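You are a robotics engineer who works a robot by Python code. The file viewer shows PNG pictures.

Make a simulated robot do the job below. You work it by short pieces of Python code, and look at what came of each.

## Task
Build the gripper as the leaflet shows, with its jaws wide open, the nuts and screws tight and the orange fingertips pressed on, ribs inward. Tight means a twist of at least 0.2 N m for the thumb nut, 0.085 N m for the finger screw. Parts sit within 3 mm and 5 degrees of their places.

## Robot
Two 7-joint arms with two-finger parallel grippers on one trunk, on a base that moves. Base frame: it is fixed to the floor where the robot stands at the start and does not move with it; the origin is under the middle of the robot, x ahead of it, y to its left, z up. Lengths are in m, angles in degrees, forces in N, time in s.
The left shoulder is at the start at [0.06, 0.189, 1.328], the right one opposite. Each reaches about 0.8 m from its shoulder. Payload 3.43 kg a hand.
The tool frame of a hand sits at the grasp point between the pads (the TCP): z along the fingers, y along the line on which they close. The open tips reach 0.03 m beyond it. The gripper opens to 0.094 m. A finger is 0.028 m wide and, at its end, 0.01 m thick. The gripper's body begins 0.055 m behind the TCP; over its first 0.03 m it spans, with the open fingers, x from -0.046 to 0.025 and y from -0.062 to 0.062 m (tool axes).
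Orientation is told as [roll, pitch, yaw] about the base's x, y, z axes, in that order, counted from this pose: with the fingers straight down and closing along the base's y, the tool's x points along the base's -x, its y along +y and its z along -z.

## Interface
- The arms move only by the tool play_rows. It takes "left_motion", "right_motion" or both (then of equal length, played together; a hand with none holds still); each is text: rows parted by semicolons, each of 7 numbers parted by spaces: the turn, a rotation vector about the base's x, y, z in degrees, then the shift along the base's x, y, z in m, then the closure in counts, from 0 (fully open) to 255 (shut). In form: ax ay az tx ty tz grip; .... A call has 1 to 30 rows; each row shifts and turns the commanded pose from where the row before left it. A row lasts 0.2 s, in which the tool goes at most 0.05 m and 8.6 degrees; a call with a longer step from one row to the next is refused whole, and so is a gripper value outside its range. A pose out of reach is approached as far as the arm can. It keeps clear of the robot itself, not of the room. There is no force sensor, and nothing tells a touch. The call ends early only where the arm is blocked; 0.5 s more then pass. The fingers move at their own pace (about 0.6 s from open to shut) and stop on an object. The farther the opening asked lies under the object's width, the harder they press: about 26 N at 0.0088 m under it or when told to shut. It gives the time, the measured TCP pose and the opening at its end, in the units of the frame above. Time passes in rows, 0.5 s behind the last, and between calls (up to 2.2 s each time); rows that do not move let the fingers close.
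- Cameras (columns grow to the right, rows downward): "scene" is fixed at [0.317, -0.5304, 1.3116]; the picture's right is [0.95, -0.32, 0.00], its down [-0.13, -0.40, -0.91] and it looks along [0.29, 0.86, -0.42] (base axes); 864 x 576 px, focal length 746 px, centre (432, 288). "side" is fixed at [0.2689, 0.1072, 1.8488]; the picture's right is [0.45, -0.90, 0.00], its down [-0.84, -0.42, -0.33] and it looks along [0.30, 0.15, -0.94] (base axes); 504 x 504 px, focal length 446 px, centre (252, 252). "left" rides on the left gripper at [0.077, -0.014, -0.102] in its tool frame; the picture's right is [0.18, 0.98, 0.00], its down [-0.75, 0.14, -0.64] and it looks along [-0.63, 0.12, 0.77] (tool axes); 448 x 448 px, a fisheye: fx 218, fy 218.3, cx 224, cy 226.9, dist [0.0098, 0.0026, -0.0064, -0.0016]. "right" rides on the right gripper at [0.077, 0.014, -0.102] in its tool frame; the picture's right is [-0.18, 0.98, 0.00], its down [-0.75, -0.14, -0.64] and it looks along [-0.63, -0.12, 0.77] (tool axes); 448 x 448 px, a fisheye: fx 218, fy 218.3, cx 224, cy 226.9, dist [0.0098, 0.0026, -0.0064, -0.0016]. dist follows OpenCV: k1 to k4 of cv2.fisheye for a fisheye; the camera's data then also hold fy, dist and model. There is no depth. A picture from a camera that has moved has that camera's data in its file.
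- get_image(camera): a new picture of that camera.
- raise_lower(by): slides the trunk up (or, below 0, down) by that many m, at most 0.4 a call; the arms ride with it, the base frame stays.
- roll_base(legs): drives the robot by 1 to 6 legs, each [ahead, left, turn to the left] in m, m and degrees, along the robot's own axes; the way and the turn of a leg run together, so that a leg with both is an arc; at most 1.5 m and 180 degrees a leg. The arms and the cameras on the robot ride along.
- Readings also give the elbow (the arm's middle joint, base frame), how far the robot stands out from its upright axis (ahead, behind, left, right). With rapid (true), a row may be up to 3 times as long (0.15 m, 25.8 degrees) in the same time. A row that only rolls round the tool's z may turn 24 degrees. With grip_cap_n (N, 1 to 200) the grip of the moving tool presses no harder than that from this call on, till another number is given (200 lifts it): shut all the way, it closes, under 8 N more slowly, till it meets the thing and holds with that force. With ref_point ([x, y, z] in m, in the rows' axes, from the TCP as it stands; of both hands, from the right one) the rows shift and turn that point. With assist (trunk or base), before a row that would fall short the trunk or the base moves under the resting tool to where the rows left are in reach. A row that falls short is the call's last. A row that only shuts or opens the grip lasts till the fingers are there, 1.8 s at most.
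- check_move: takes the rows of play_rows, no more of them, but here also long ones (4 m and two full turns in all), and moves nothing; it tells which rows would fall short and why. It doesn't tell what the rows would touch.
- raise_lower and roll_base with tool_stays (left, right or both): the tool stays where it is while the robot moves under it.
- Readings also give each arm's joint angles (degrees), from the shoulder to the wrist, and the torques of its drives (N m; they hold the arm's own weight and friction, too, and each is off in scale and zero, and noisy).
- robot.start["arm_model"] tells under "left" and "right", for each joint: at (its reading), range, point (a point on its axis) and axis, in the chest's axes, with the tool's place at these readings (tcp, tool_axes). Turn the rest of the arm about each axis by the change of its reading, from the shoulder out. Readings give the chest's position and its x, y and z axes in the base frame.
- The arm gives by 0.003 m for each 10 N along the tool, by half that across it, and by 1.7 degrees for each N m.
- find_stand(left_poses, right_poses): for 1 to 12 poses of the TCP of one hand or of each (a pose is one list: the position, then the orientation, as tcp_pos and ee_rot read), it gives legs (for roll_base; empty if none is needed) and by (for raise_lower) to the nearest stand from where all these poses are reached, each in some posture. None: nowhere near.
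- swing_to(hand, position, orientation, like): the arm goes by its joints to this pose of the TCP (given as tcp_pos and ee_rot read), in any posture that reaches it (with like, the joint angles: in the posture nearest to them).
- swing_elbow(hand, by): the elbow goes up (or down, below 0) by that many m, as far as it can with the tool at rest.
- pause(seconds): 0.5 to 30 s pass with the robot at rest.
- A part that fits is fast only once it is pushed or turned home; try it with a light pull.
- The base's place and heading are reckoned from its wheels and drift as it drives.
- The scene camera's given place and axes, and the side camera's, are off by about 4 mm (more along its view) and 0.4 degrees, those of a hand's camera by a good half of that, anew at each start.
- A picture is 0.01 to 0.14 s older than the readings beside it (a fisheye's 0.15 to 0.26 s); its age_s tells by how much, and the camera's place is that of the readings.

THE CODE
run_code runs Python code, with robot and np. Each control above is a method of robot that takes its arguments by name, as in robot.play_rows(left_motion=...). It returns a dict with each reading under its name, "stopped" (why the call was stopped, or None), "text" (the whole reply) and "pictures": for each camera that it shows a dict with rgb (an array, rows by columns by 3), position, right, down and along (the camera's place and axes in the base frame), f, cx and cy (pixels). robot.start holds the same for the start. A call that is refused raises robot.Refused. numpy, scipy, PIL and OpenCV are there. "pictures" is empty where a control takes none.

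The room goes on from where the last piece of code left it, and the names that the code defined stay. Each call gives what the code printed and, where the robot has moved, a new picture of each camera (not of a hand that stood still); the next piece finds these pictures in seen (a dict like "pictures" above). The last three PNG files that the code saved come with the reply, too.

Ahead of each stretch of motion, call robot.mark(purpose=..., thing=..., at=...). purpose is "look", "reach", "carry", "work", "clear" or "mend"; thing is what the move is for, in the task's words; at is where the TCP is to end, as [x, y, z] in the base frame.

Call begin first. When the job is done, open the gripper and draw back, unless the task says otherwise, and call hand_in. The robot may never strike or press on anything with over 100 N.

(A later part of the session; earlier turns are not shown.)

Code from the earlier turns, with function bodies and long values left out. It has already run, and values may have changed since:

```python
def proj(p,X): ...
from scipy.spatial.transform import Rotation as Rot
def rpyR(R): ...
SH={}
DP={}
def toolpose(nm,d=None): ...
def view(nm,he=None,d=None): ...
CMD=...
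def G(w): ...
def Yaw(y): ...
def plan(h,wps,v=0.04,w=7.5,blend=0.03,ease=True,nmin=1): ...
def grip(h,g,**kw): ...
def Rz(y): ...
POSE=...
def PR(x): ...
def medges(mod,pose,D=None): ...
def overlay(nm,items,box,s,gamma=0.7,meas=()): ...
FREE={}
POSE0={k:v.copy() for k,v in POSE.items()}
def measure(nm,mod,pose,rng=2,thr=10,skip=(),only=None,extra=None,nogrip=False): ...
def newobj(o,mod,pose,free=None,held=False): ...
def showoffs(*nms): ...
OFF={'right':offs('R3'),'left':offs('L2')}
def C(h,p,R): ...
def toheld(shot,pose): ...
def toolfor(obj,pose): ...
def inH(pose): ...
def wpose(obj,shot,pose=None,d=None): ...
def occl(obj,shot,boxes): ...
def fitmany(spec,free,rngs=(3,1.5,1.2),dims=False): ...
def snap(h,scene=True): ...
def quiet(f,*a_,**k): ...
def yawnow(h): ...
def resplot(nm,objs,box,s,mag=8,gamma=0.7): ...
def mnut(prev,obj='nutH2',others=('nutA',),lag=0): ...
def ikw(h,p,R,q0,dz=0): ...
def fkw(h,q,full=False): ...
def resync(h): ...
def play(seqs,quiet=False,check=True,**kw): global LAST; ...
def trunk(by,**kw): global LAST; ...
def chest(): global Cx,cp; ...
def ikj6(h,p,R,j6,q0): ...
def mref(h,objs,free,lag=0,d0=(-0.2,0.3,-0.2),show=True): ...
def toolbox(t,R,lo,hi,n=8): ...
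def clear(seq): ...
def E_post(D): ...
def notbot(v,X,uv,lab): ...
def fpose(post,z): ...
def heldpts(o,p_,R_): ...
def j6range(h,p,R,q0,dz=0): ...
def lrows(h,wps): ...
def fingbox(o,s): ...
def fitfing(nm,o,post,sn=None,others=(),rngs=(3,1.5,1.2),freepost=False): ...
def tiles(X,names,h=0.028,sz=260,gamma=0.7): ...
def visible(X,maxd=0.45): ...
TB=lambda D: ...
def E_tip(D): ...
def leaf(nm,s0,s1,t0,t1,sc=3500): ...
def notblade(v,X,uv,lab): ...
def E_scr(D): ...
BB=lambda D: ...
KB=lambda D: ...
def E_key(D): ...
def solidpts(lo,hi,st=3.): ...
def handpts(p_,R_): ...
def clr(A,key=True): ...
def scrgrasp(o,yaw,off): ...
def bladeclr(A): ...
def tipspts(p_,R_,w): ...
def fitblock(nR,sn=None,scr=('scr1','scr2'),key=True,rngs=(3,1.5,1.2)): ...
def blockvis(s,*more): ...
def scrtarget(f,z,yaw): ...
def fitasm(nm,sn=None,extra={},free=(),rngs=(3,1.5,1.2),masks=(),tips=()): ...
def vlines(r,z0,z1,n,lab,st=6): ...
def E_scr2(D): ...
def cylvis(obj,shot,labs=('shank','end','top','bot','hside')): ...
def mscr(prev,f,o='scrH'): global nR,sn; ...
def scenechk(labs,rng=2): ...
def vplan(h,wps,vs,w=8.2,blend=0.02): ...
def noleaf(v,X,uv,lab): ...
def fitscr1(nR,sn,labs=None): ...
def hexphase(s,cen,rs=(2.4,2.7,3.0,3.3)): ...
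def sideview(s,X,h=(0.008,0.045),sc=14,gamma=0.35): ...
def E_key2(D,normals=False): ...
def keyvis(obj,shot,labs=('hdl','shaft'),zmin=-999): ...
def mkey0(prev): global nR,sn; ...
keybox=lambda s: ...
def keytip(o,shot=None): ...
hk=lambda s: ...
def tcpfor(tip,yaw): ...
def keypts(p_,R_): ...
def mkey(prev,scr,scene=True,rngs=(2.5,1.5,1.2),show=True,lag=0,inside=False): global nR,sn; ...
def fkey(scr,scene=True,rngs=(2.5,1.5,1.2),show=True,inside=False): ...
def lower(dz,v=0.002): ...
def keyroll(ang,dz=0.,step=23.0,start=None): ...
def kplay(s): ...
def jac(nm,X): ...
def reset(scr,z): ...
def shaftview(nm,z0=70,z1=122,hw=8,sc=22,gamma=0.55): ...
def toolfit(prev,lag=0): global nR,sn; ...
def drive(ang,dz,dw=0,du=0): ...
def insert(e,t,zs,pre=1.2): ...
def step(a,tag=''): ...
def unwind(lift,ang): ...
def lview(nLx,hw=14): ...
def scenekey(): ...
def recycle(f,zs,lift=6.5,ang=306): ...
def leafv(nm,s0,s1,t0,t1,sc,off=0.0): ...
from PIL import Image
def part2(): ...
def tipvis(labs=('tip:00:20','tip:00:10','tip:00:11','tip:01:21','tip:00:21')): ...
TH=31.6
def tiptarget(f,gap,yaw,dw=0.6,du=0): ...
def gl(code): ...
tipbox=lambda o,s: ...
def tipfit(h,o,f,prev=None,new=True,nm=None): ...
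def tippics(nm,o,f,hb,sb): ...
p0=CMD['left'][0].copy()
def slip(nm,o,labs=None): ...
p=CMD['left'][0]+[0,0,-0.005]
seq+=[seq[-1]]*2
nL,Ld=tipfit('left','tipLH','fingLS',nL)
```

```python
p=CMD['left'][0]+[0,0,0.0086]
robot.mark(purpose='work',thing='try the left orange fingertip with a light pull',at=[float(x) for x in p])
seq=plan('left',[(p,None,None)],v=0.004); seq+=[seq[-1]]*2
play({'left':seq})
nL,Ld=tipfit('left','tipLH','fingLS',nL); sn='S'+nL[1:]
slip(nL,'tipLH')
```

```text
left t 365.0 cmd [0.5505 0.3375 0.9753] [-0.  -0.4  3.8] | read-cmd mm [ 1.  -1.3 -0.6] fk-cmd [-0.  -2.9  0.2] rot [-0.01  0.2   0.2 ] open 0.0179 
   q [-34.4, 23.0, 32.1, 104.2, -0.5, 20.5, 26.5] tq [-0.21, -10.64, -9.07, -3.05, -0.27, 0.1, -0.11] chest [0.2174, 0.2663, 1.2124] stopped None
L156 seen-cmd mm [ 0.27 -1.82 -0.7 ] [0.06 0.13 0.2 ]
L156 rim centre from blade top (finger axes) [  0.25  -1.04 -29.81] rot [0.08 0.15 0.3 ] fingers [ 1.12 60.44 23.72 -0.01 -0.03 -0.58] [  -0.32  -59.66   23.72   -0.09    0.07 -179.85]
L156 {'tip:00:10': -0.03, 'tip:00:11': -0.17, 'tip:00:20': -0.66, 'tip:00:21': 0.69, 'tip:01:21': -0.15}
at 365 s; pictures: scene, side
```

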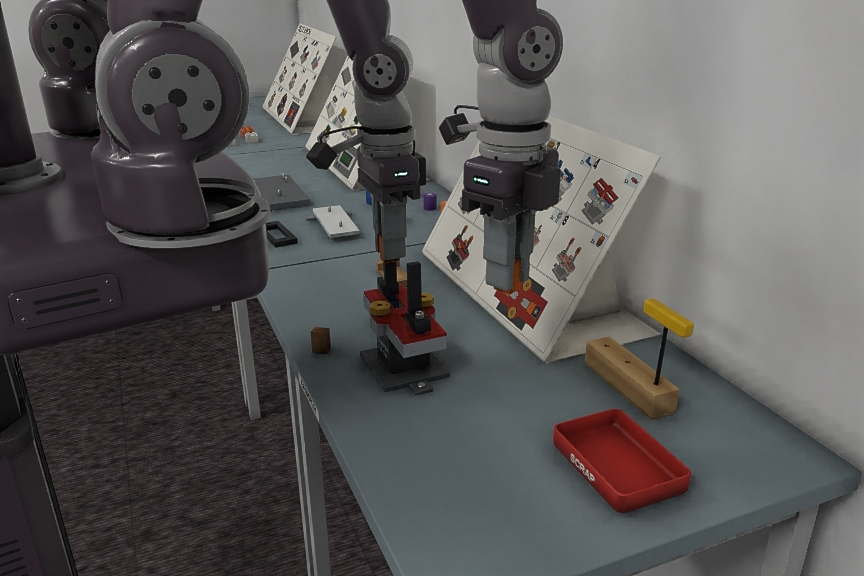

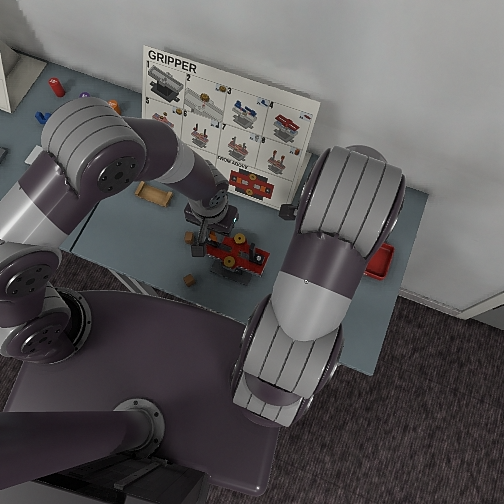

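```python
x=wpose('tipLH',nL); newobj('tipLS','tip',x,[1,1,1,0.3,0.3,0.5]); print(inH(x).round(2))
robot.mark(purpose='clear',thing='left orange fingertip, pressed on',at=[0.50,0.55,1.05])
grip('left',G(0.034))
nR=snap('right',scene=False); toolpose(nR); DP[nR]=np.zeros(6); SH[nR]['sig']=1.5
labsR=('tip:01:20','tip:01:10','tip:01:11','tip:00:21','tip:01:21')
slip(nR,'tipRH',labsR); slip('R150','tipRH',labsR)
m=measure('R149','tip',POSE['tipR'],extra=tipvis(labsR),nogrip=True,thr=6,rng=2.5); P=proj(view('R149'),medges('tip',POSE['tipR'])[1][m['idx']]); r=((m['uv']-P)*m['n']).sum(1)
print({str(l):(float(np.median(r[m['lab']==l]).round(2)),m['n'][m['lab']==l][0].round(1).tolist()) for l in sorted(set(m['lab']))})
fitmany({(nR,'tipRH'):dict(extra=tipvis(labsR),nogrip=True,thr=6)},['tipRH'],(2,1.5,1.2)); slip(nR,'tipRH',labsR)
print(toheld('R149',POSE['tipR']).round(2))
```

```text
[ 1.26 44.16 89.85  0.07  0.12 -0.28]
left t 365.7 cmd [0.5505 0.3375 0.9753] [-0.  -0.4  3.8] | read-cmd mm [ 1.3 -1.3  0. ] fk-cmd [ 0.8 -2.4  1.6] rot [-0.09 -0.21  0.2 ] open 0.0342 
   q [-34.3, 22.6, 32.2, 104.5, -0.6, 19.9, 26.5] tq [-0.88, -9.61, -7.97, -2.36, -0.23, 0.02, -0.06] chest [0.2172, 0.2665, 1.2125] stopped None
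R157 {'tip:00:21': -1.05, 'tip:01:10': -1.37, 'tip:01:11': 0.55, 'tip:01:20': -0.83, 'tip:01:21': -1.44}
R150 {'tip:00:21': -1.34, 'tip:01:10': -1.38, 'tip:01:11': 0.55, 'tip:01:20': -0.82, 'tip:01:21': -1.41}
{'tip:00:21': (0.33, [-0.1, -1.0]), 'tip:01:10': (-0.2, [-1.0, 0.1]), 'tip:01:11': (-0.11, [-1.0, -0.1]), 'tip:01:20': (0.11, [-0.2, -1.0]), 'tip:01:21': (-0.54, [-0.1, -1.0])}
DP {'R157': [0.0, -0.0, -0.0, 0.0, 0.0, 0.0]}
tipRH [  0.7   -1.74  -7.73  -0.06  -0.08 179.99] sd [0.25 0.14 0.38 0.27 0.3  0.29]
{('R157', 'tipRH'): (30, 0.29)}
R157 {'tip:00:21': -0.02, 'tip:01:10': -0.21, 'tip:01:11': 0.11, 'tip:01:20': -0.04, 'tip:01:21': -0.48}
[  0.15  -0.61  -8.16  -0.22   0.14 179.98]
at 366 s; pictures: scene, left, side
```

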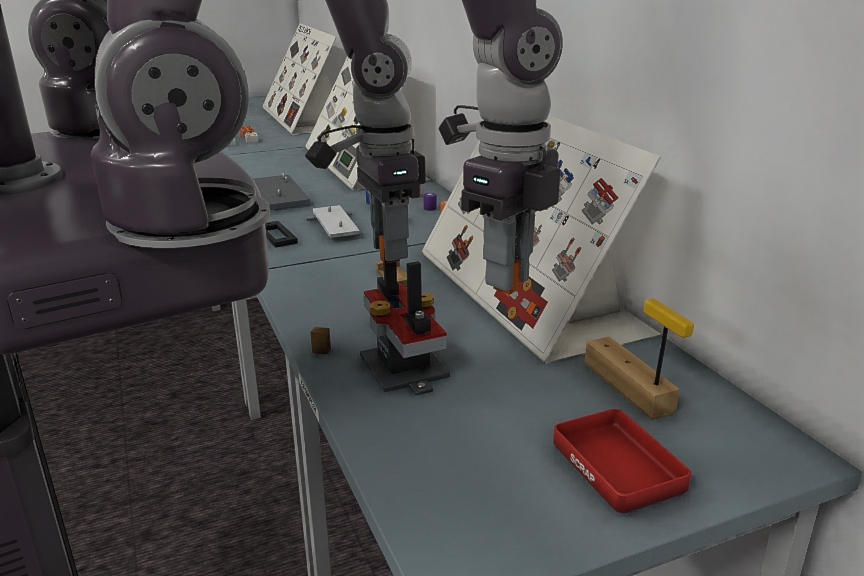

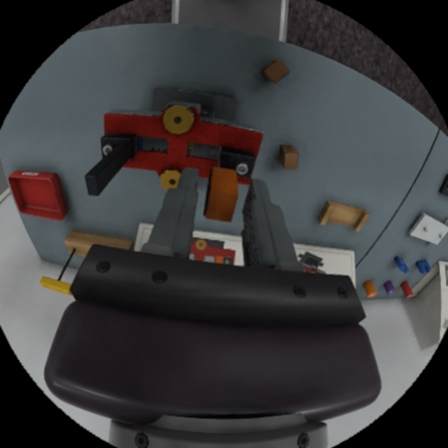

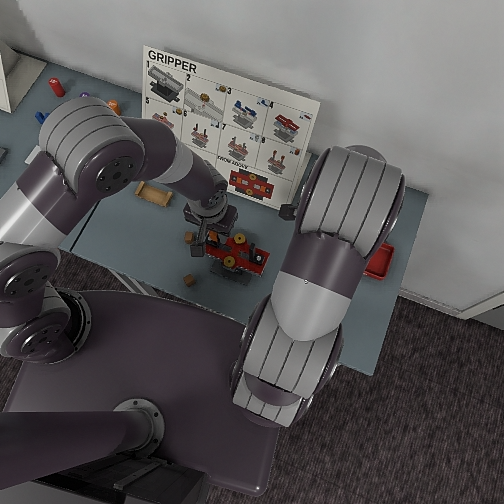

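```python
PLACED=['tipLS']
OFF['right']=(np.array([-0.0008,0.001,-0.0033]),np.eye(3))
pr,Rr_=C('right',*toolfor('tipRH',tiptarget('fingRS',7,184.2,dw=-0.2))); print(pr,rpyR(Rr_))
p0=CMD['left'][0].copy(); pL=np.array([0.50,0.56,1.05])
sl=vplan('left',[(p0+[0,0,0.045],None,None),(p0+[-0.01,0.06,0.06],None,G(0.05)),(pL,Yaw(0),0)],[0.02,0.04,0.04],blend=0.012)
sr=vplan('right',[(pr+[0.006,-0.03,0.014],Yaw(0),None),(pr+[0,0,0.008],Rr_,None),(pr,Rr_,None)],[0.03,0.015,0.005],blend=0.015)
sr=[tuple(CMD['right'])]*2+sr; sr+=[sr[-1]]*2; print(len(sl),len(sr))
for i,(q,R,g) in enumerate(sr):
    ql,Rq,_=sl[min(i,len(sl)-1)]; print(q.round(3),rpyR(R)[2].round(0),ql.round(3),'hands',round(np.linalg.norm(q-ql)*1e3))
robot.mark(purpose='carry',thing='right orange fingertip to the right finger',at=[float(x) for x in pr])
play({'right':sr,'left':sl})
def tipfit(h,o,f,prev=None,new=True,nm=None,wc=0.5):
    if new: nm=snap(h); toolpose(nm); DP[nm]=np.zeros(6) if prev is None else np.r_[DP[prev][:3]*0.5,0,0,0]
    for x in('fingLS','fingRS'): POSE0[x]=POSE[x].copy(); FREE[x]=[0.15,0.5,0.01,0.1,0.1,0.2]
    ms=[tipbox(o,nm)]+[tipbox(x,nm) for x in PLACED]+[occl(x,nm,[([-5.5,-5.5,-7],[5.5,5.5,0.5])]) for x in('sR','sL')]
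    quiet(lambda:fitasm(nm,free=['fingLS','fingRS'],rngs=(3,1.5,1.2),masks=ms)); showoffs(nm)
    x=wpose(o,nm); c_=x[:3]+PR(x)@[0,wc,-TH]; L=PR(POSE[f]).T@(c_-POSE[f][:3])-[0,-15.8,64.34]
    print(nm,'pocket mouth from blade top (finger axes)',L.round(2),'rot',Rot.from_matrix(PR(POSE[f]).T@PR(x)).as_euler('xyz',degrees=True).round(2),'fingers',inH(POSE['fingLS']).round(2),inH(POSE['fingRS']).round(2))
    return nm,L
nR,Ld=tipfit('right','tipRH','fingRS'); slip(nR,'tipRH',labsR)
tippics(nR,'tipRH','fingRS',(175,120,255,235),(390,215,440,295))
```

```text
[0.5558 0.2498 1.0145] [-0.0611 -0.0779  4.2078]
9 16
[0.615 0.11  1.025] -60.0 [0.55  0.337 0.987] hands 239
[0.615 0.11  1.025] -60.0 [0.55  0.337 1.007] hands 237
[0.611 0.119 1.025] -55.0 [0.548 0.35  1.023] hands 239
[0.603 0.134 1.026] -47.0 [0.542 0.388 1.033] hands 261
[0.596 0.149 1.026] -39.0 [0.533 0.426 1.038] hands 285
[0.589 0.164 1.027] -31.0 [0.524 0.464 1.041] hands 308
[0.582 0.178 1.027] -23.0 [0.514 0.503 1.045] hands 332
[0.575 0.193 1.028] -15.0 [0.505 0.541 1.048] hands 355
[0.567 0.208 1.028] -6.0 [0.5  0.56 1.05] hands 359
[0.562 0.222 1.027] 0.0 [0.5  0.56 1.05] hands 344
[0.558 0.237 1.025] 2.0 [0.5  0.56 1.05] hands 329
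[0.556 0.248 1.021] 4.0 [0.5  0.56 1.05] hands 319
[0.556 0.25  1.017] 4.0 [0.5  0.56 1.05] hands 317
[0.556 0.25  1.014] 4.0 [0.5  0.56 1.05] hands 317
[0.556 0.25  1.014] 4.0 [0.5  0.56 1.05] hands 317
[0.556 0.25  1.014] 4.0 [0.5  0.56 1.05] hands 317
right t 369.8 cmd [0.5557 0.2498 1.0145] [-0.06 -0.08  4.21] | read-cmd mm [-0.7  2.2 -3.7] fk-cmd [-1.8 -0.5 -2.8] rot [ 0.16 -0.01 -0.31] open 0.018 
   q [-20.7, 9.6, 34.5, 116.1, 0.2, 19.7, 28.8] tq [0.73, -8.3, -5.71, -3.35, -0.14, -0.06, -0.02] chest [0.2162, 0.2663, 1.2126] stopped None
left t 369.8 cmd [0.5  0.56 1.05] [-0. -0.  0.] | read-cmd mm [-0.5 -1.7  1.1] fk-cmd [-0.5 -4.6  1.3] rot [-0.2 -0.2  0.2] open 0.0939 
   q [7.2, 4.3, 30.0, 119.3, 0.5, 26.2, -19.8] tq [-0.78, -7.35, -7.35, -2.77, -0.2, 0.06, -0.07] chest [0.2162, 0.2663, 1.2126] stopped None
R158 seen-cmd mm [-1.2   1.88 -3.92] [ 0.16  0.06 -0.23]
R158 pocket mouth from blade top (finger axes) [ 0.41 -0.44  6.37] rot [-0.07 -0.12 -0.47] fingers [ 1.04 60.23 23.72 -0.01 -0.02 -0.59] [  -0.27  -59.39   23.72   -0.09    0.07 -179.83]
R158 {'tip:00:21': 0.04, 'tip:01:10': -0.12, 'tip:01:11': -0.22, 'tip:01:20': 0.25, 'tip:01:21': -0.81}
at 370 s; pictures: scene, right, left, side, c.png, b.png
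```

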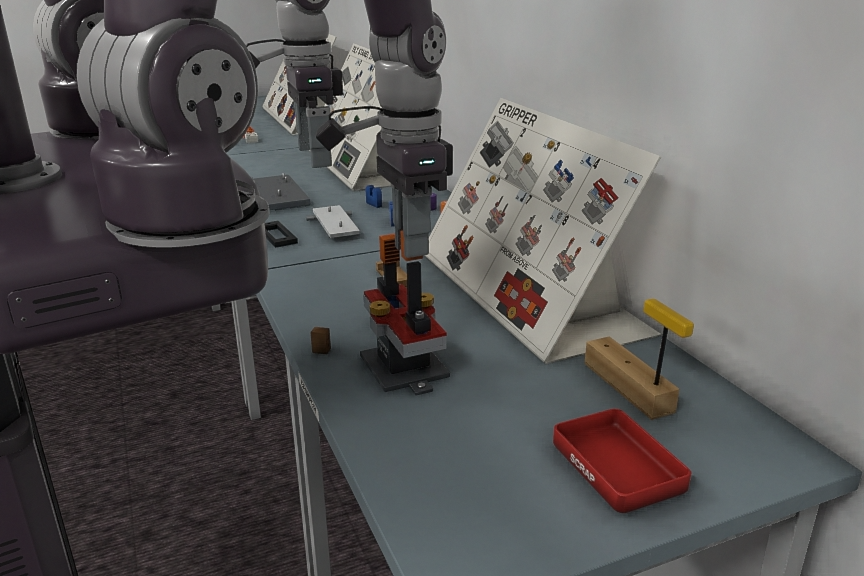

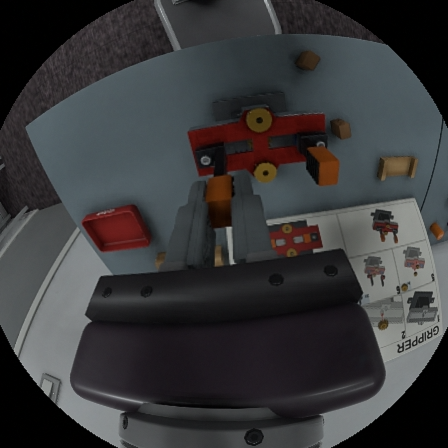

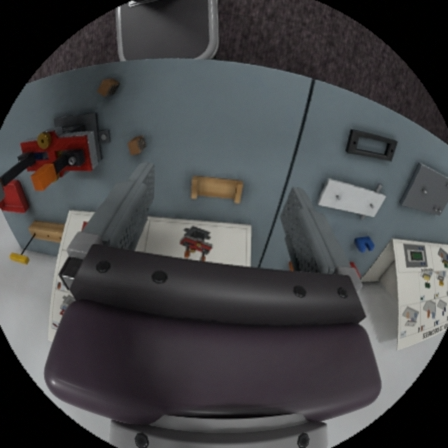

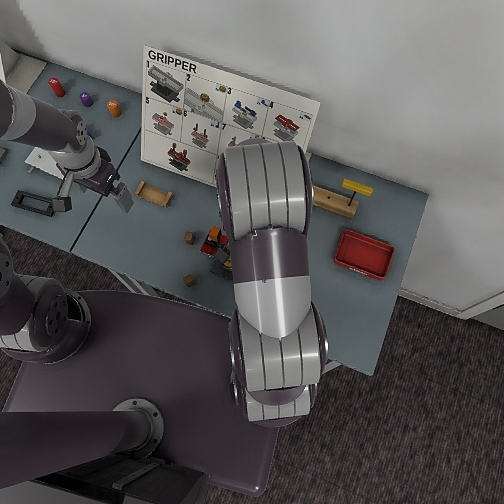

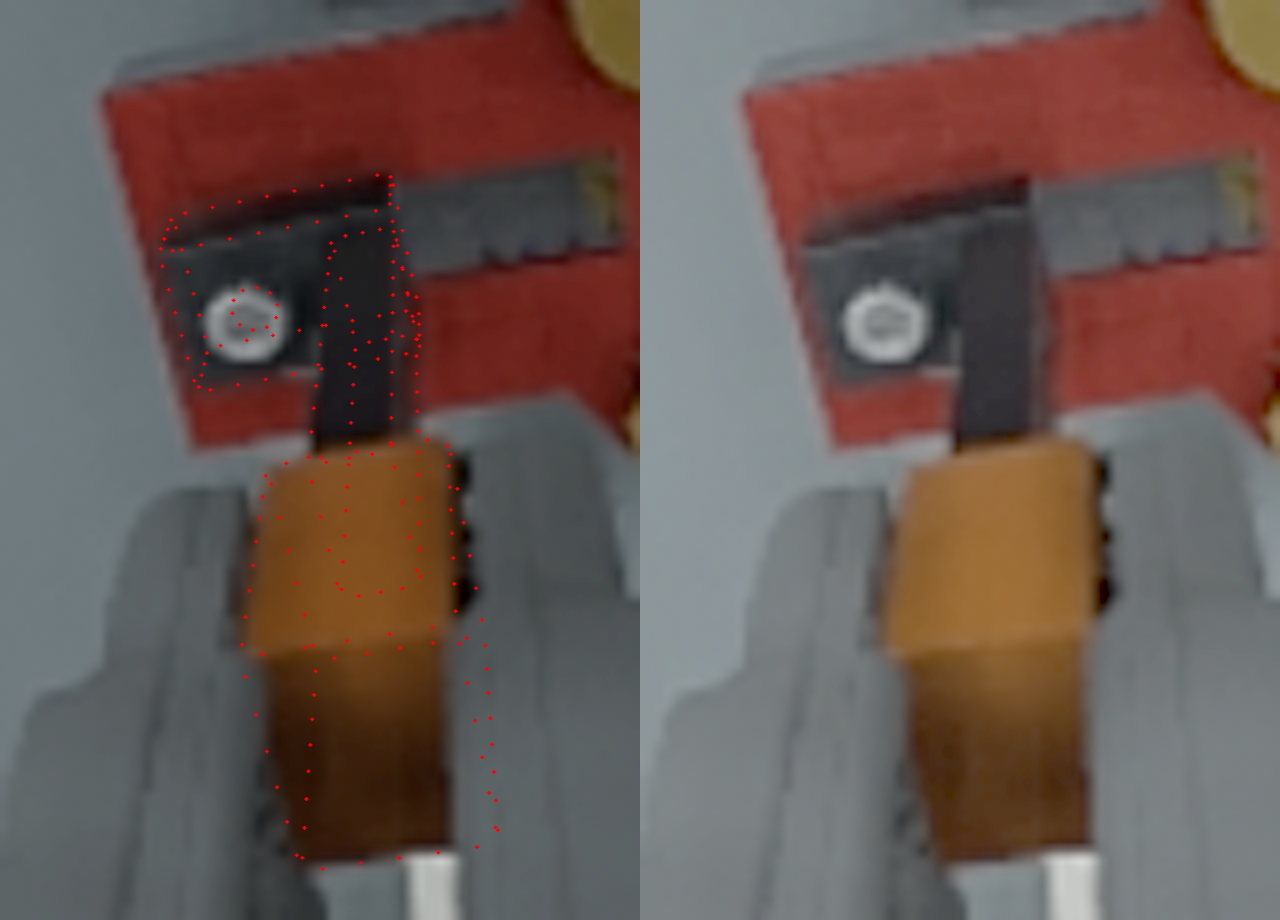

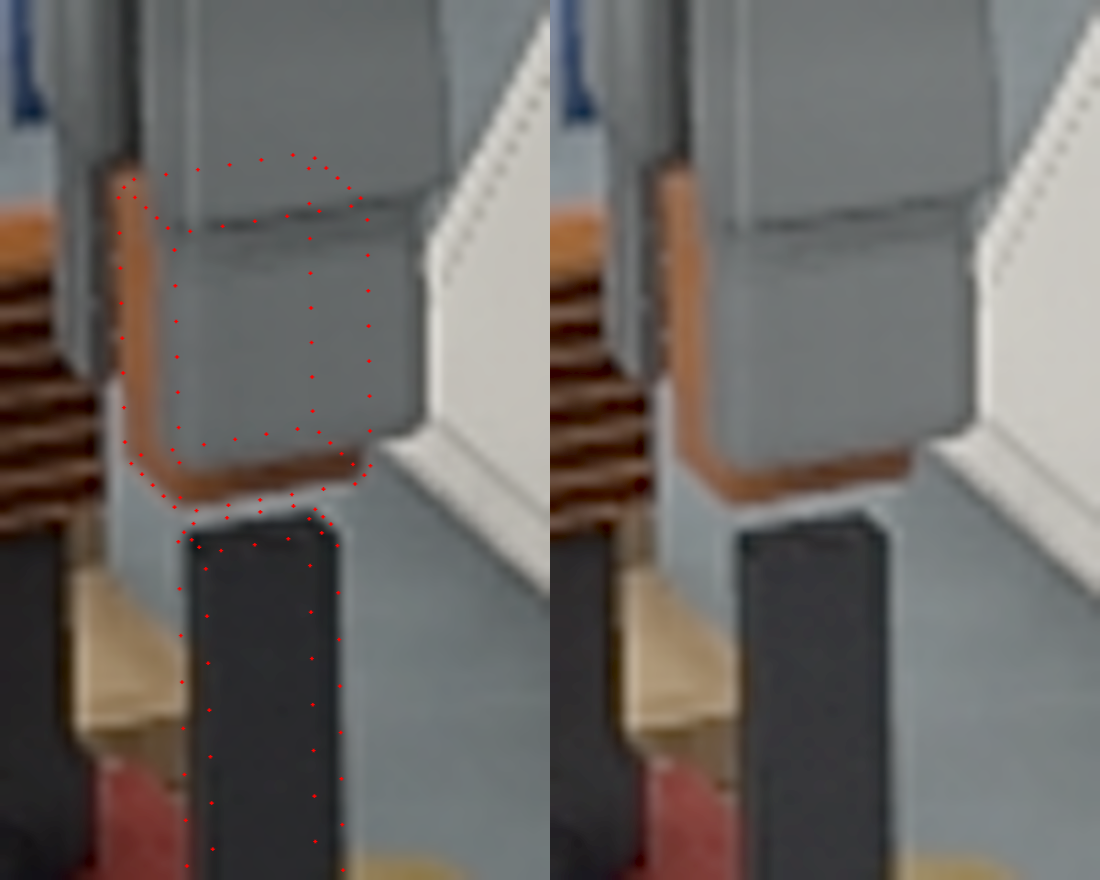

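```python
p0=CMD['right'][0].copy(); p=p0+[0.0011,-0.0008,-0.013]
robot.mark(purpose='carry',thing='right orange fingertip onto the right finger',at=[float(x) for x in p])
Rn=Rz(0.3)@CMD['right'][1]
seq=vplan('right',[(p0+[0.0011,-0.0008,-0.003],Rn,None),(p,None,None)],[0.003,0.004],blend=0.001); seq+=[seq[-1]]*2
play({'right':seq})
nR,Ld=tipfit('right','tipRH','fingRS',nR); slip(nR,'tipRH',labsR)
tippics(nR,'tipRH','fingRS',(175,120,255,235),(390,225,440,305))
```

```text
right t 371.2 cmd [0.5568 0.249  1.0015] [-0.06 -0.08  4.51] | read-cmd mm [-0.5  2.  -3.5] fk-cmd [-1.2 -0.8 -2.2] rot [ 0.05  0.18 -0.11] open 0.018 
   q [-20.3, 11.5, 35.6, 115.1, 0.3, 17.8, 27.9] tq [0.89, -8.5, -5.76, -3.21, -0.11, -0.13, -0.03] chest [0.2162, 0.2664, 1.2126] stopped None
R159 seen-cmd mm [-0.64  1.44 -3.5 ] [ 0.12  0.19 -0.04]
R159 pocket mouth from blade top (finger axes) [-1.11  0.79 -6.21] rot [-0.05 -0.26 -0.01] fingers [ 1.03 60.22 23.72 -0.01 -0.02 -0.62] [  -0.32  -59.54   23.72   -0.09    0.07 -179.81]
R159 {'tip:00:21': 0.04, 'tip:01:10': -0.19, 'tip:01:11': -0.36, 'tip:01:20': 0.41, 'tip:01:21': -0.73}
at 371 s; pictures: scene, right, side, c.png, b.png
```

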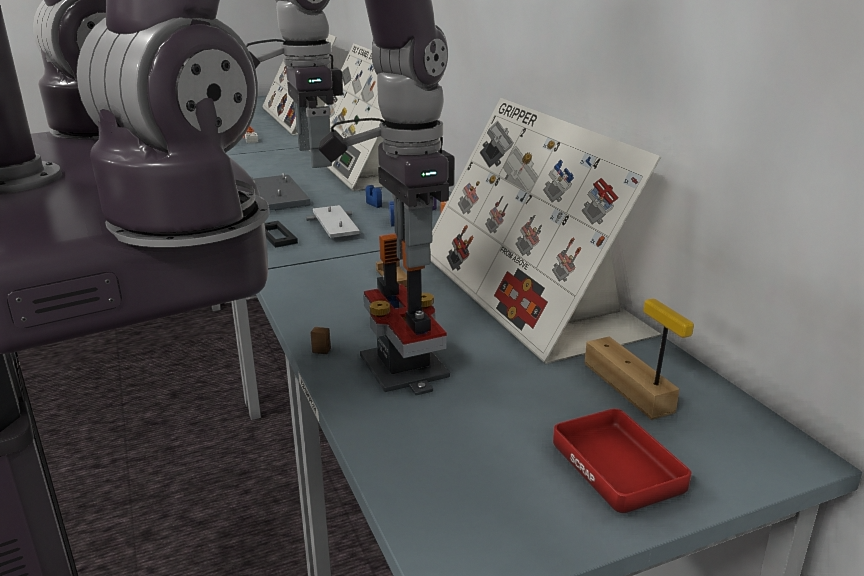

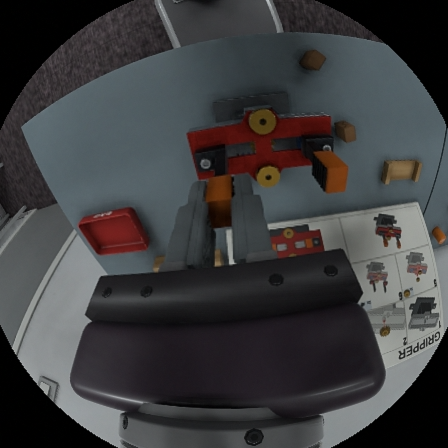

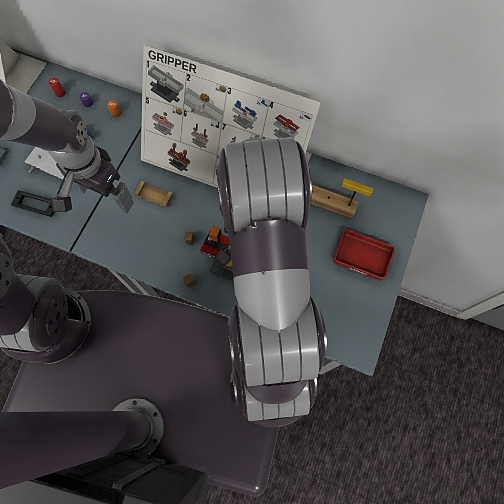

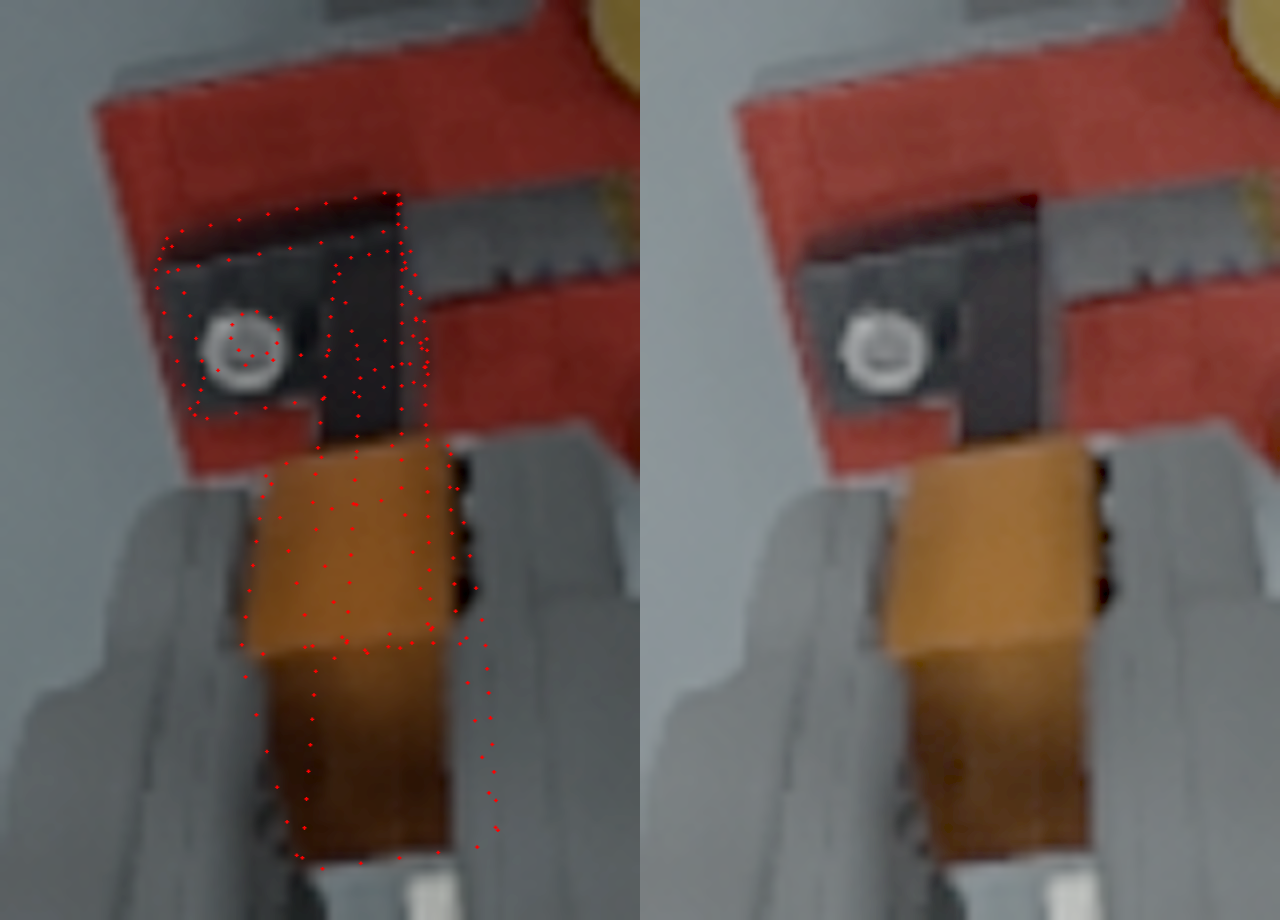

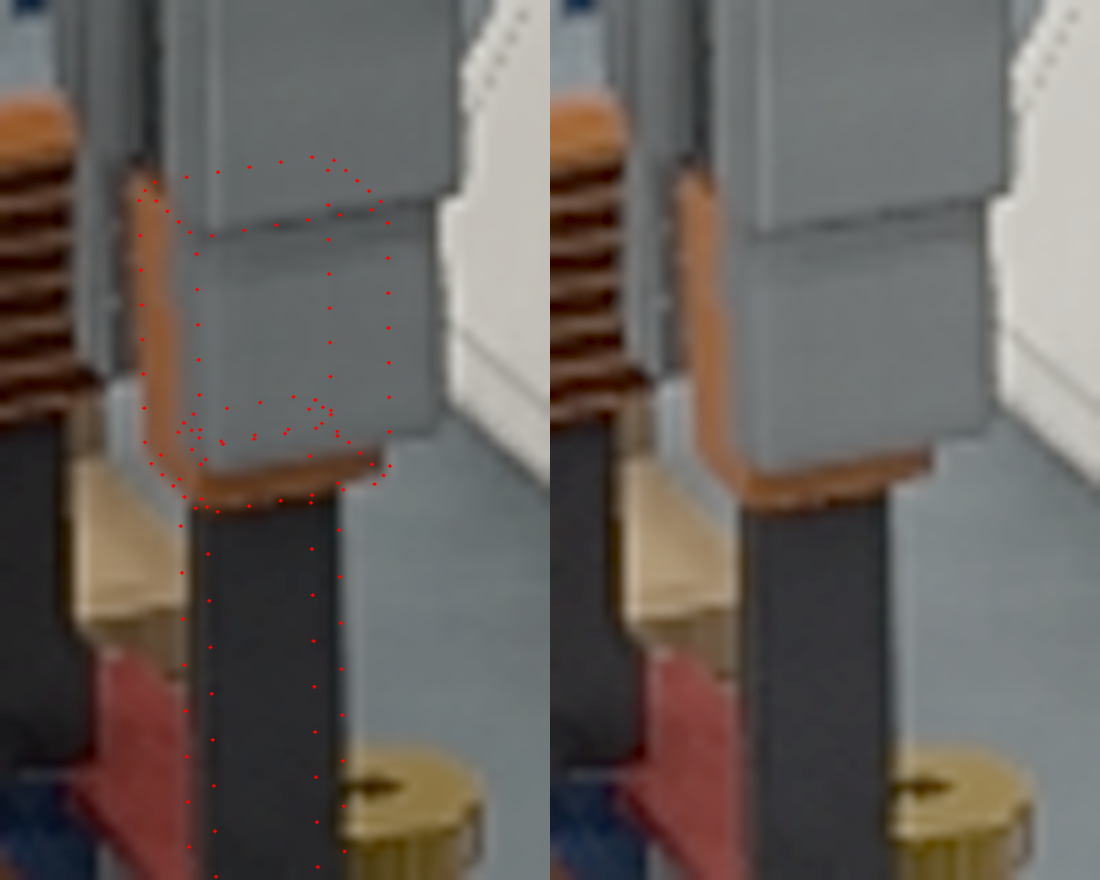

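```python
p0=CMD['right'][0].copy(); p=p0+[-0.0003,0.0001,-0.031]
robot.mark(purpose='work',thing='press the right orange fingertip on',at=[float(x) for x in p])
seq=vplan('right',[(p0+[-0.0003,0.0001,-0.018],None,None),(p,None,None)],[0.005,0.0025],blend=0.002); seq+=[seq[-1]]*2
play({'right':seq})
nR,Ld=tipfit('right','tipRH','fingRS',nR); slip(nR,'tipRH',labsR)
tippics(nR,'tipRH','fingRS',(175,120,255,235),(375,225,440,305))
```

```text
right t 373.7 cmd [0.5565 0.2491 0.9705] [-0.06 -0.08  4.51] | read-cmd mm [-0.8  1.9  3.3] fk-cmd [-1.9 -0.5  2.6] rot [ 0.07 -0.12 -0.01] open 0.018 
   q [-20.4, 15.2, 38.0, 113.2, 0.0, 13.4, 28.2] tq [0.87, -3.54, -0.87, -0.75, 0.02, 0.08, -0.05] chest [0.2148, 0.2665, 1.2116] stopped None
R160 seen-cmd mm [-0.87  1.89  2.46] [ 0.14 -0.11 -0.05]
R160 pocket mouth from blade top (finger axes) [ -0.87  -0.03 -31.25] rot [-0.04  0.05 -0.04] fingers [ 0.94 59.97 23.72 -0.01 -0.02 -0.64] [  -0.38  -59.81   23.72   -0.09    0.07 -179.78]
R160 {'tip:00:21': -0.01, 'tip:01:10': -0.13, 'tip:01:11': -0.17, 'tip:01:20': 0.42, 'tip:01:21': -0.81}
at 374 s; pictures: scene, right, side, c.png, b.png
```

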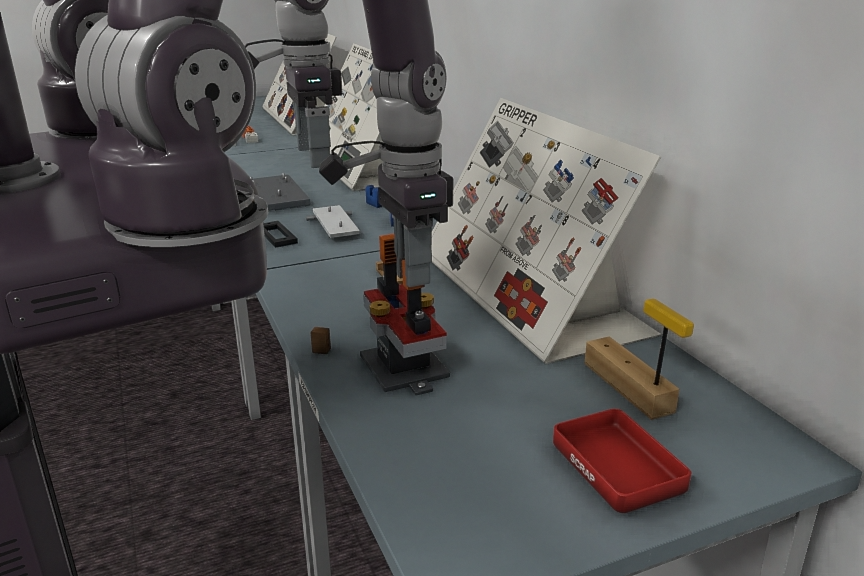

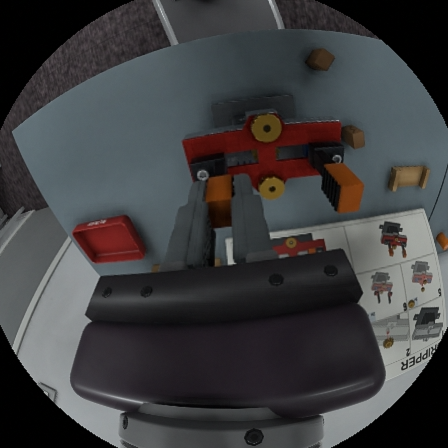

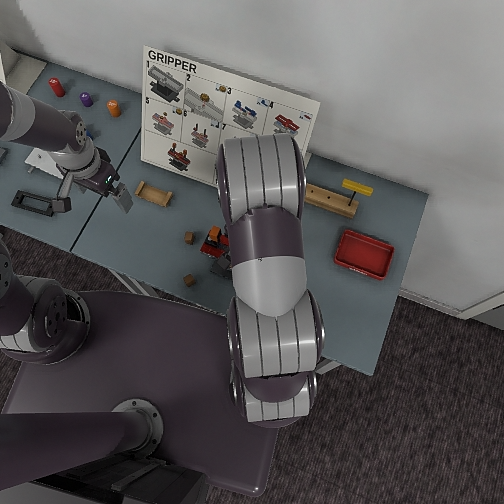

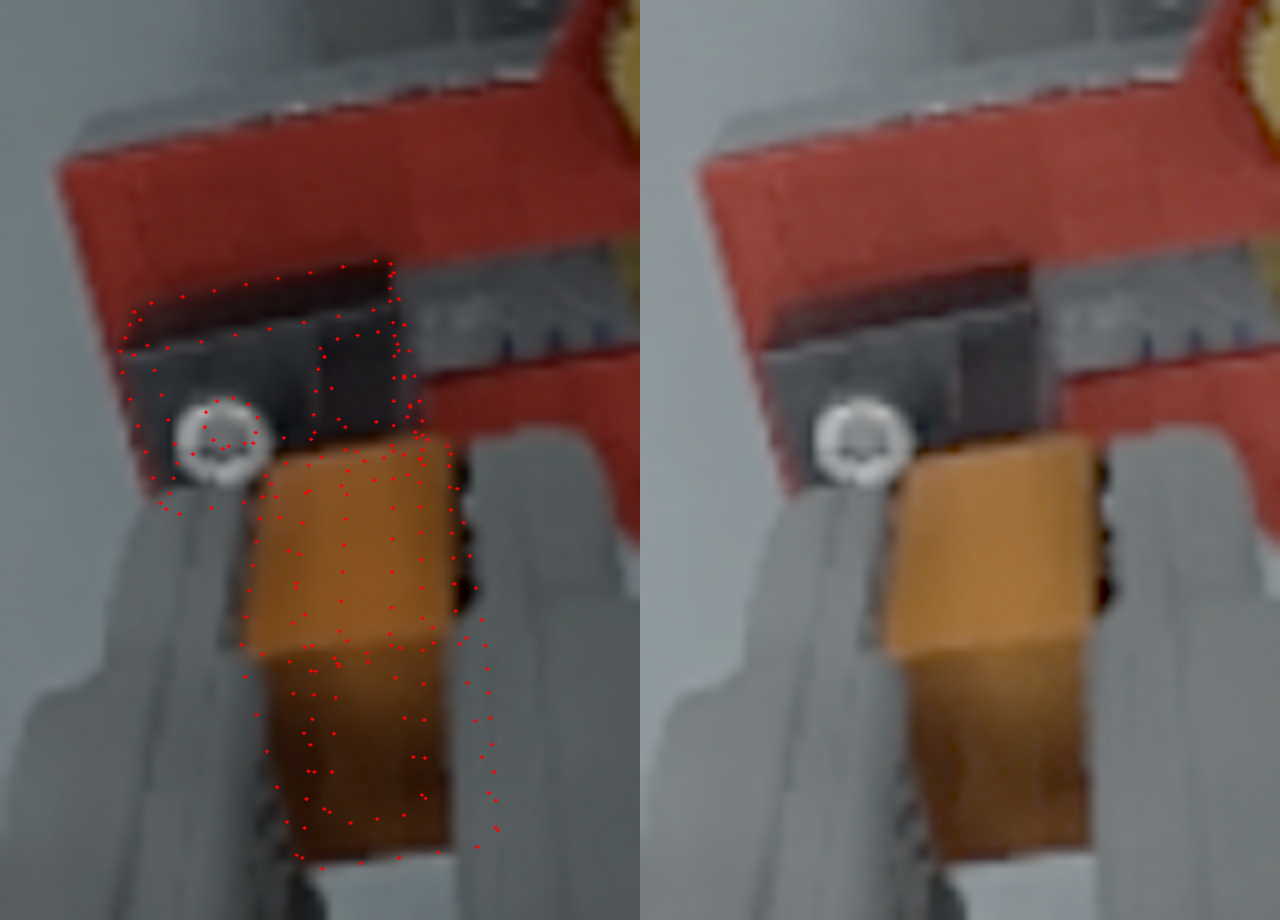

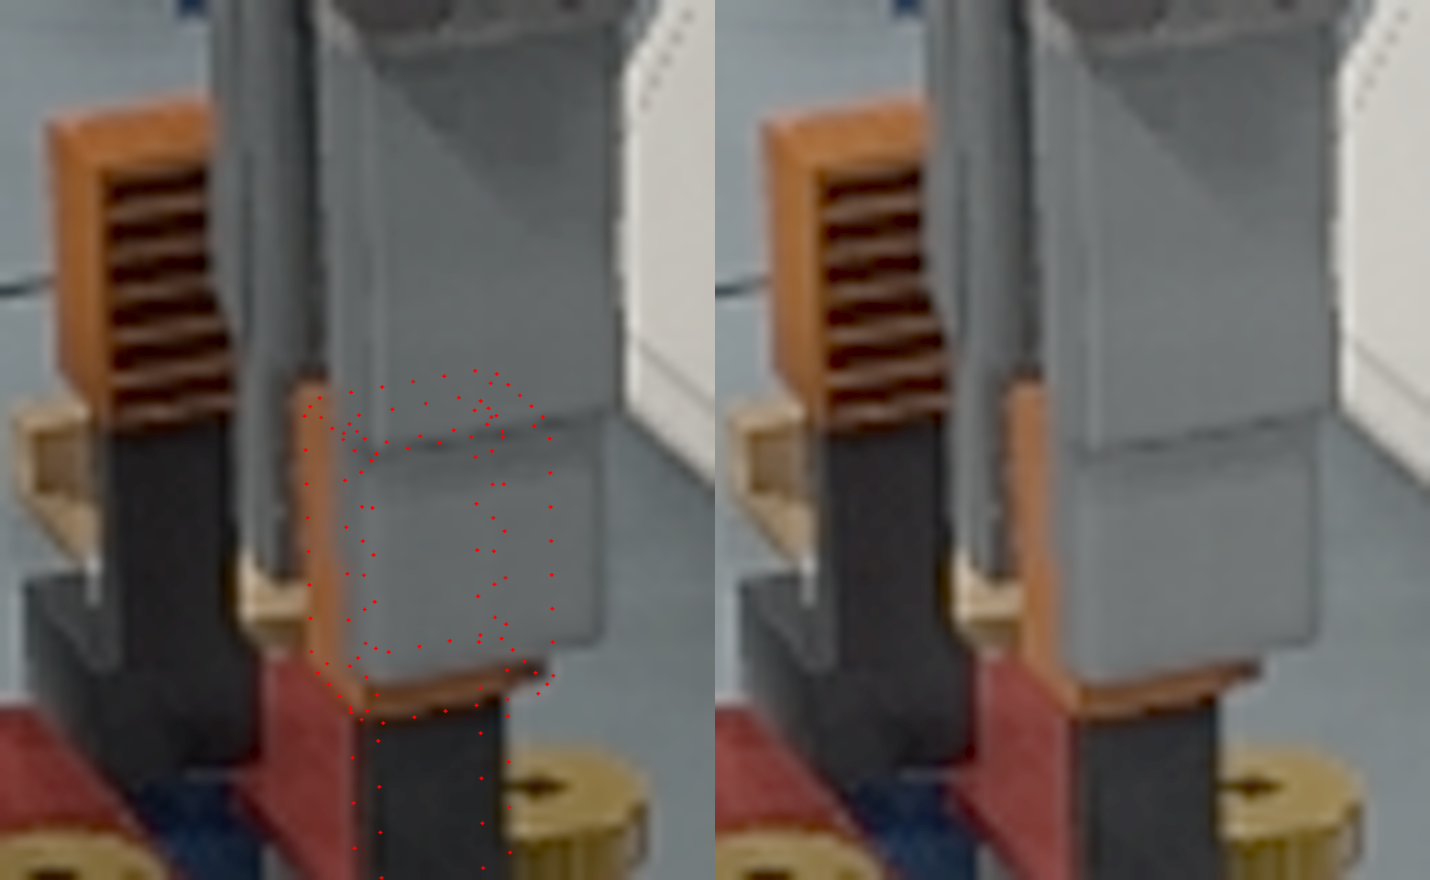

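```python
p=CMD['right'][0]+[0,0,0.0076]
robot.mark(purpose='work',thing='try the right orange fingertip with a light pull',at=[float(x) for x in p])
seq=plan('right',[(p,None,None)],v=0.004); seq+=[seq[-1]]*2
play({'right':seq})
nR,Ld=tipfit('right','tipRH','fingRS',nR); slip(nR,'tipRH',labsR)
```

```text
right t 375.0 cmd [0.5565 0.2491 0.9781] [-0.06 -0.08  4.51] | read-cmd mm [-1.8  1.9 -3.6] fk-cmd [-2.3 -0.1 -3.5] rot [-0.05  0.17  0.09] open 0.018 
   q [-20.5, 14.9, 37.9, 113.5, 0.2, 13.7, 28.2] tq [0.74, -9.67, -5.82, -2.64, -0.02, -0.01, -0.05] chest [0.2164, 0.2672, 1.2121] stopped None
R161 seen-cmd mm [-1.17  1.8  -4.26] [ 0.09  0.1  -0.07]
R161 pocket mouth from blade top (finger axes) [ -0.42   0.08 -30.36] rot [-0.01 -0.16 -0.07] fingers [ 0.88 60.04 23.72 -0.01 -0.02 -0.66] [  -0.37  -59.79   23.72   -0.09    0.07 -179.76]
R161 {'tip:00:21': -0.02, 'tip:01:10': -0.19, 'tip:01:11': -0.17, 'tip:01:20': 0.41, 'tip:01:21': -0.84}
at 375 s; pictures: scene, side
```

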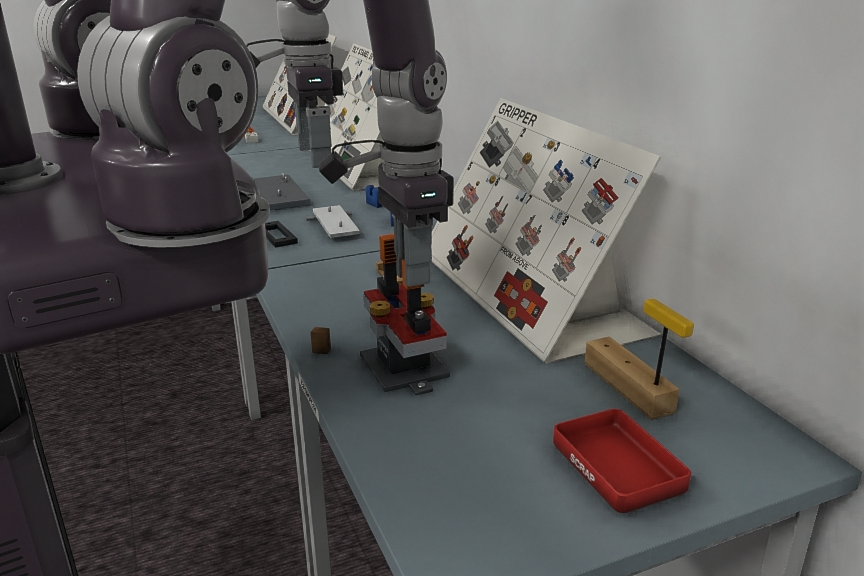

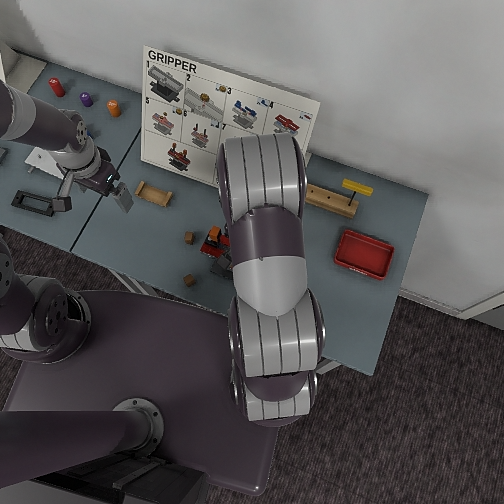

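```python
x=wpose('tipRH',nR); newobj('tipRS','tip',x,[1,1,1,0.3,0.3,0.5]); print(inH(x).round(2))
p=CMD['right'][0]+[0,0,0.055]
robot.mark(purpose='clear',thing='right orange fingertip, pressed on',at=[float(x) for x in p])
grip('right',G(0.036))
p0=CMD['right'][0].copy()
seq=vplan('right',[(p0+[0,0,0.03],None,None),(p,None,G(0.07))],[0.018,0.018],blend=0.002); seq+=[seq[-1]]*2
play({'right':seq})
pv=nR; nR=snap('right'); sn='S'+nR[1:]; toolpose(nR); DP[nR]=np.r_[DP[pv][:3]*0.5,0,0,0]
PLACED=['tipLS','tipRS']
ms=[tipbox(x,nR) for x in PLACED]+[occl(x,nR,[([-5.5,-5.5,-7],[5.5,5.5,0.5])]) for x in('sR','sL')]
for x in('fingLS','fingRS'): POSE0[x]=POSE[x].copy(); FREE[x]=[0.15,0.7,0.01,0.1,0.1,0.2]
fitasm(nR,free=['fingLS','fingRS'],masks=ms)
print('fingers',inH(POSE['fingLS']).round(2),inH(POSE['fingRS']).round(2))
a=overlay(nR,[('tip',POSE['tipLS']),('tip',POSE['tipRS'])],(170,80,360,220),7); Image.fromarray(a).save('c.png')
a=overlay(sn,[('tip',POSE['tipLS']),('tip',POSE['tipRS'])],(355,225,455,365),7); a2=overlay(sn,[],(355,225,455,365),7); Image.fromarray(np.hstack([a,a2])).save('b.png')
```

```text
[  -0.01  -43.68   89.32   -0.1    -0.09 -179.84]
right t 375.8 cmd [0.5565 0.2491 0.9781] [-0.06 -0.08  4.51] | read-cmd mm [-0.9  2.3 -2.2] fk-cmd [-2.6 -0.  -2.4] rot [-0.05  0.17  0.09] open 0.0359 
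   q [-20.5, 14.8, 37.8, 113.5, 0.2, 14.0, 28.1] tq [1.17, -9.28, -5.98, -2.61, 0.03, -0.03, -0.08] chest [0.2161, 0.2672, 1.2122] stopped None
right t 377.0 cmd [0.5565 0.2491 1.0331] [-0.06 -0.08  4.51] | read-cmd mm [-1.4  0.6 -3.9] fk-cmd [-3.1 -1.  -3.6] rot [0.05 0.08 0.09] open 0.0702 
   q [-20.4, 7.0, 32.8, 117.2, 0.1, 23.0, 28.1] tq [0.97, -7.27, -5.86, -3.84, -0.03, -0.04, -0.05] chest [0.2159, 0.2671, 1.2122] stopped None
DP {'R162': [0.05, 0.72, 0.75, 0.04, 0.02, 0.02]}
fingLS [549.35 352.81 900.48  -0.01  -0.01   3.59] sd [0.13 0.21 0.01 0.1  0.1  0.2 ]
fingRS [557.06 233.56 900.48  -0.09   0.07 184.52] sd [0.12 0.21 0.01 0.1  0.1  0.2 ]
{('R162', 'coverS'): (77, 0.19), ('R162', 'stand'): (35, 0.39), ('R162', 'nutA'): (28, 0.28), ('R162', 'nutB'): (31, 0.32), ('R162', 'fingLS'): (26, 0.28), ('R162', 'fingRS'): (22, 0.23)}
R162 seen-cmd mm [-1.4   1.16 -3.52] [0.15 0.11 0.01]
fingers [ 0.87 60.15 23.72 -0.01 -0.01 -0.68] [  -0.33  -59.34   23.72   -0.09    0.07 -179.75]
at 377 s; pictures: scene, right, side, c.png, b.png
```

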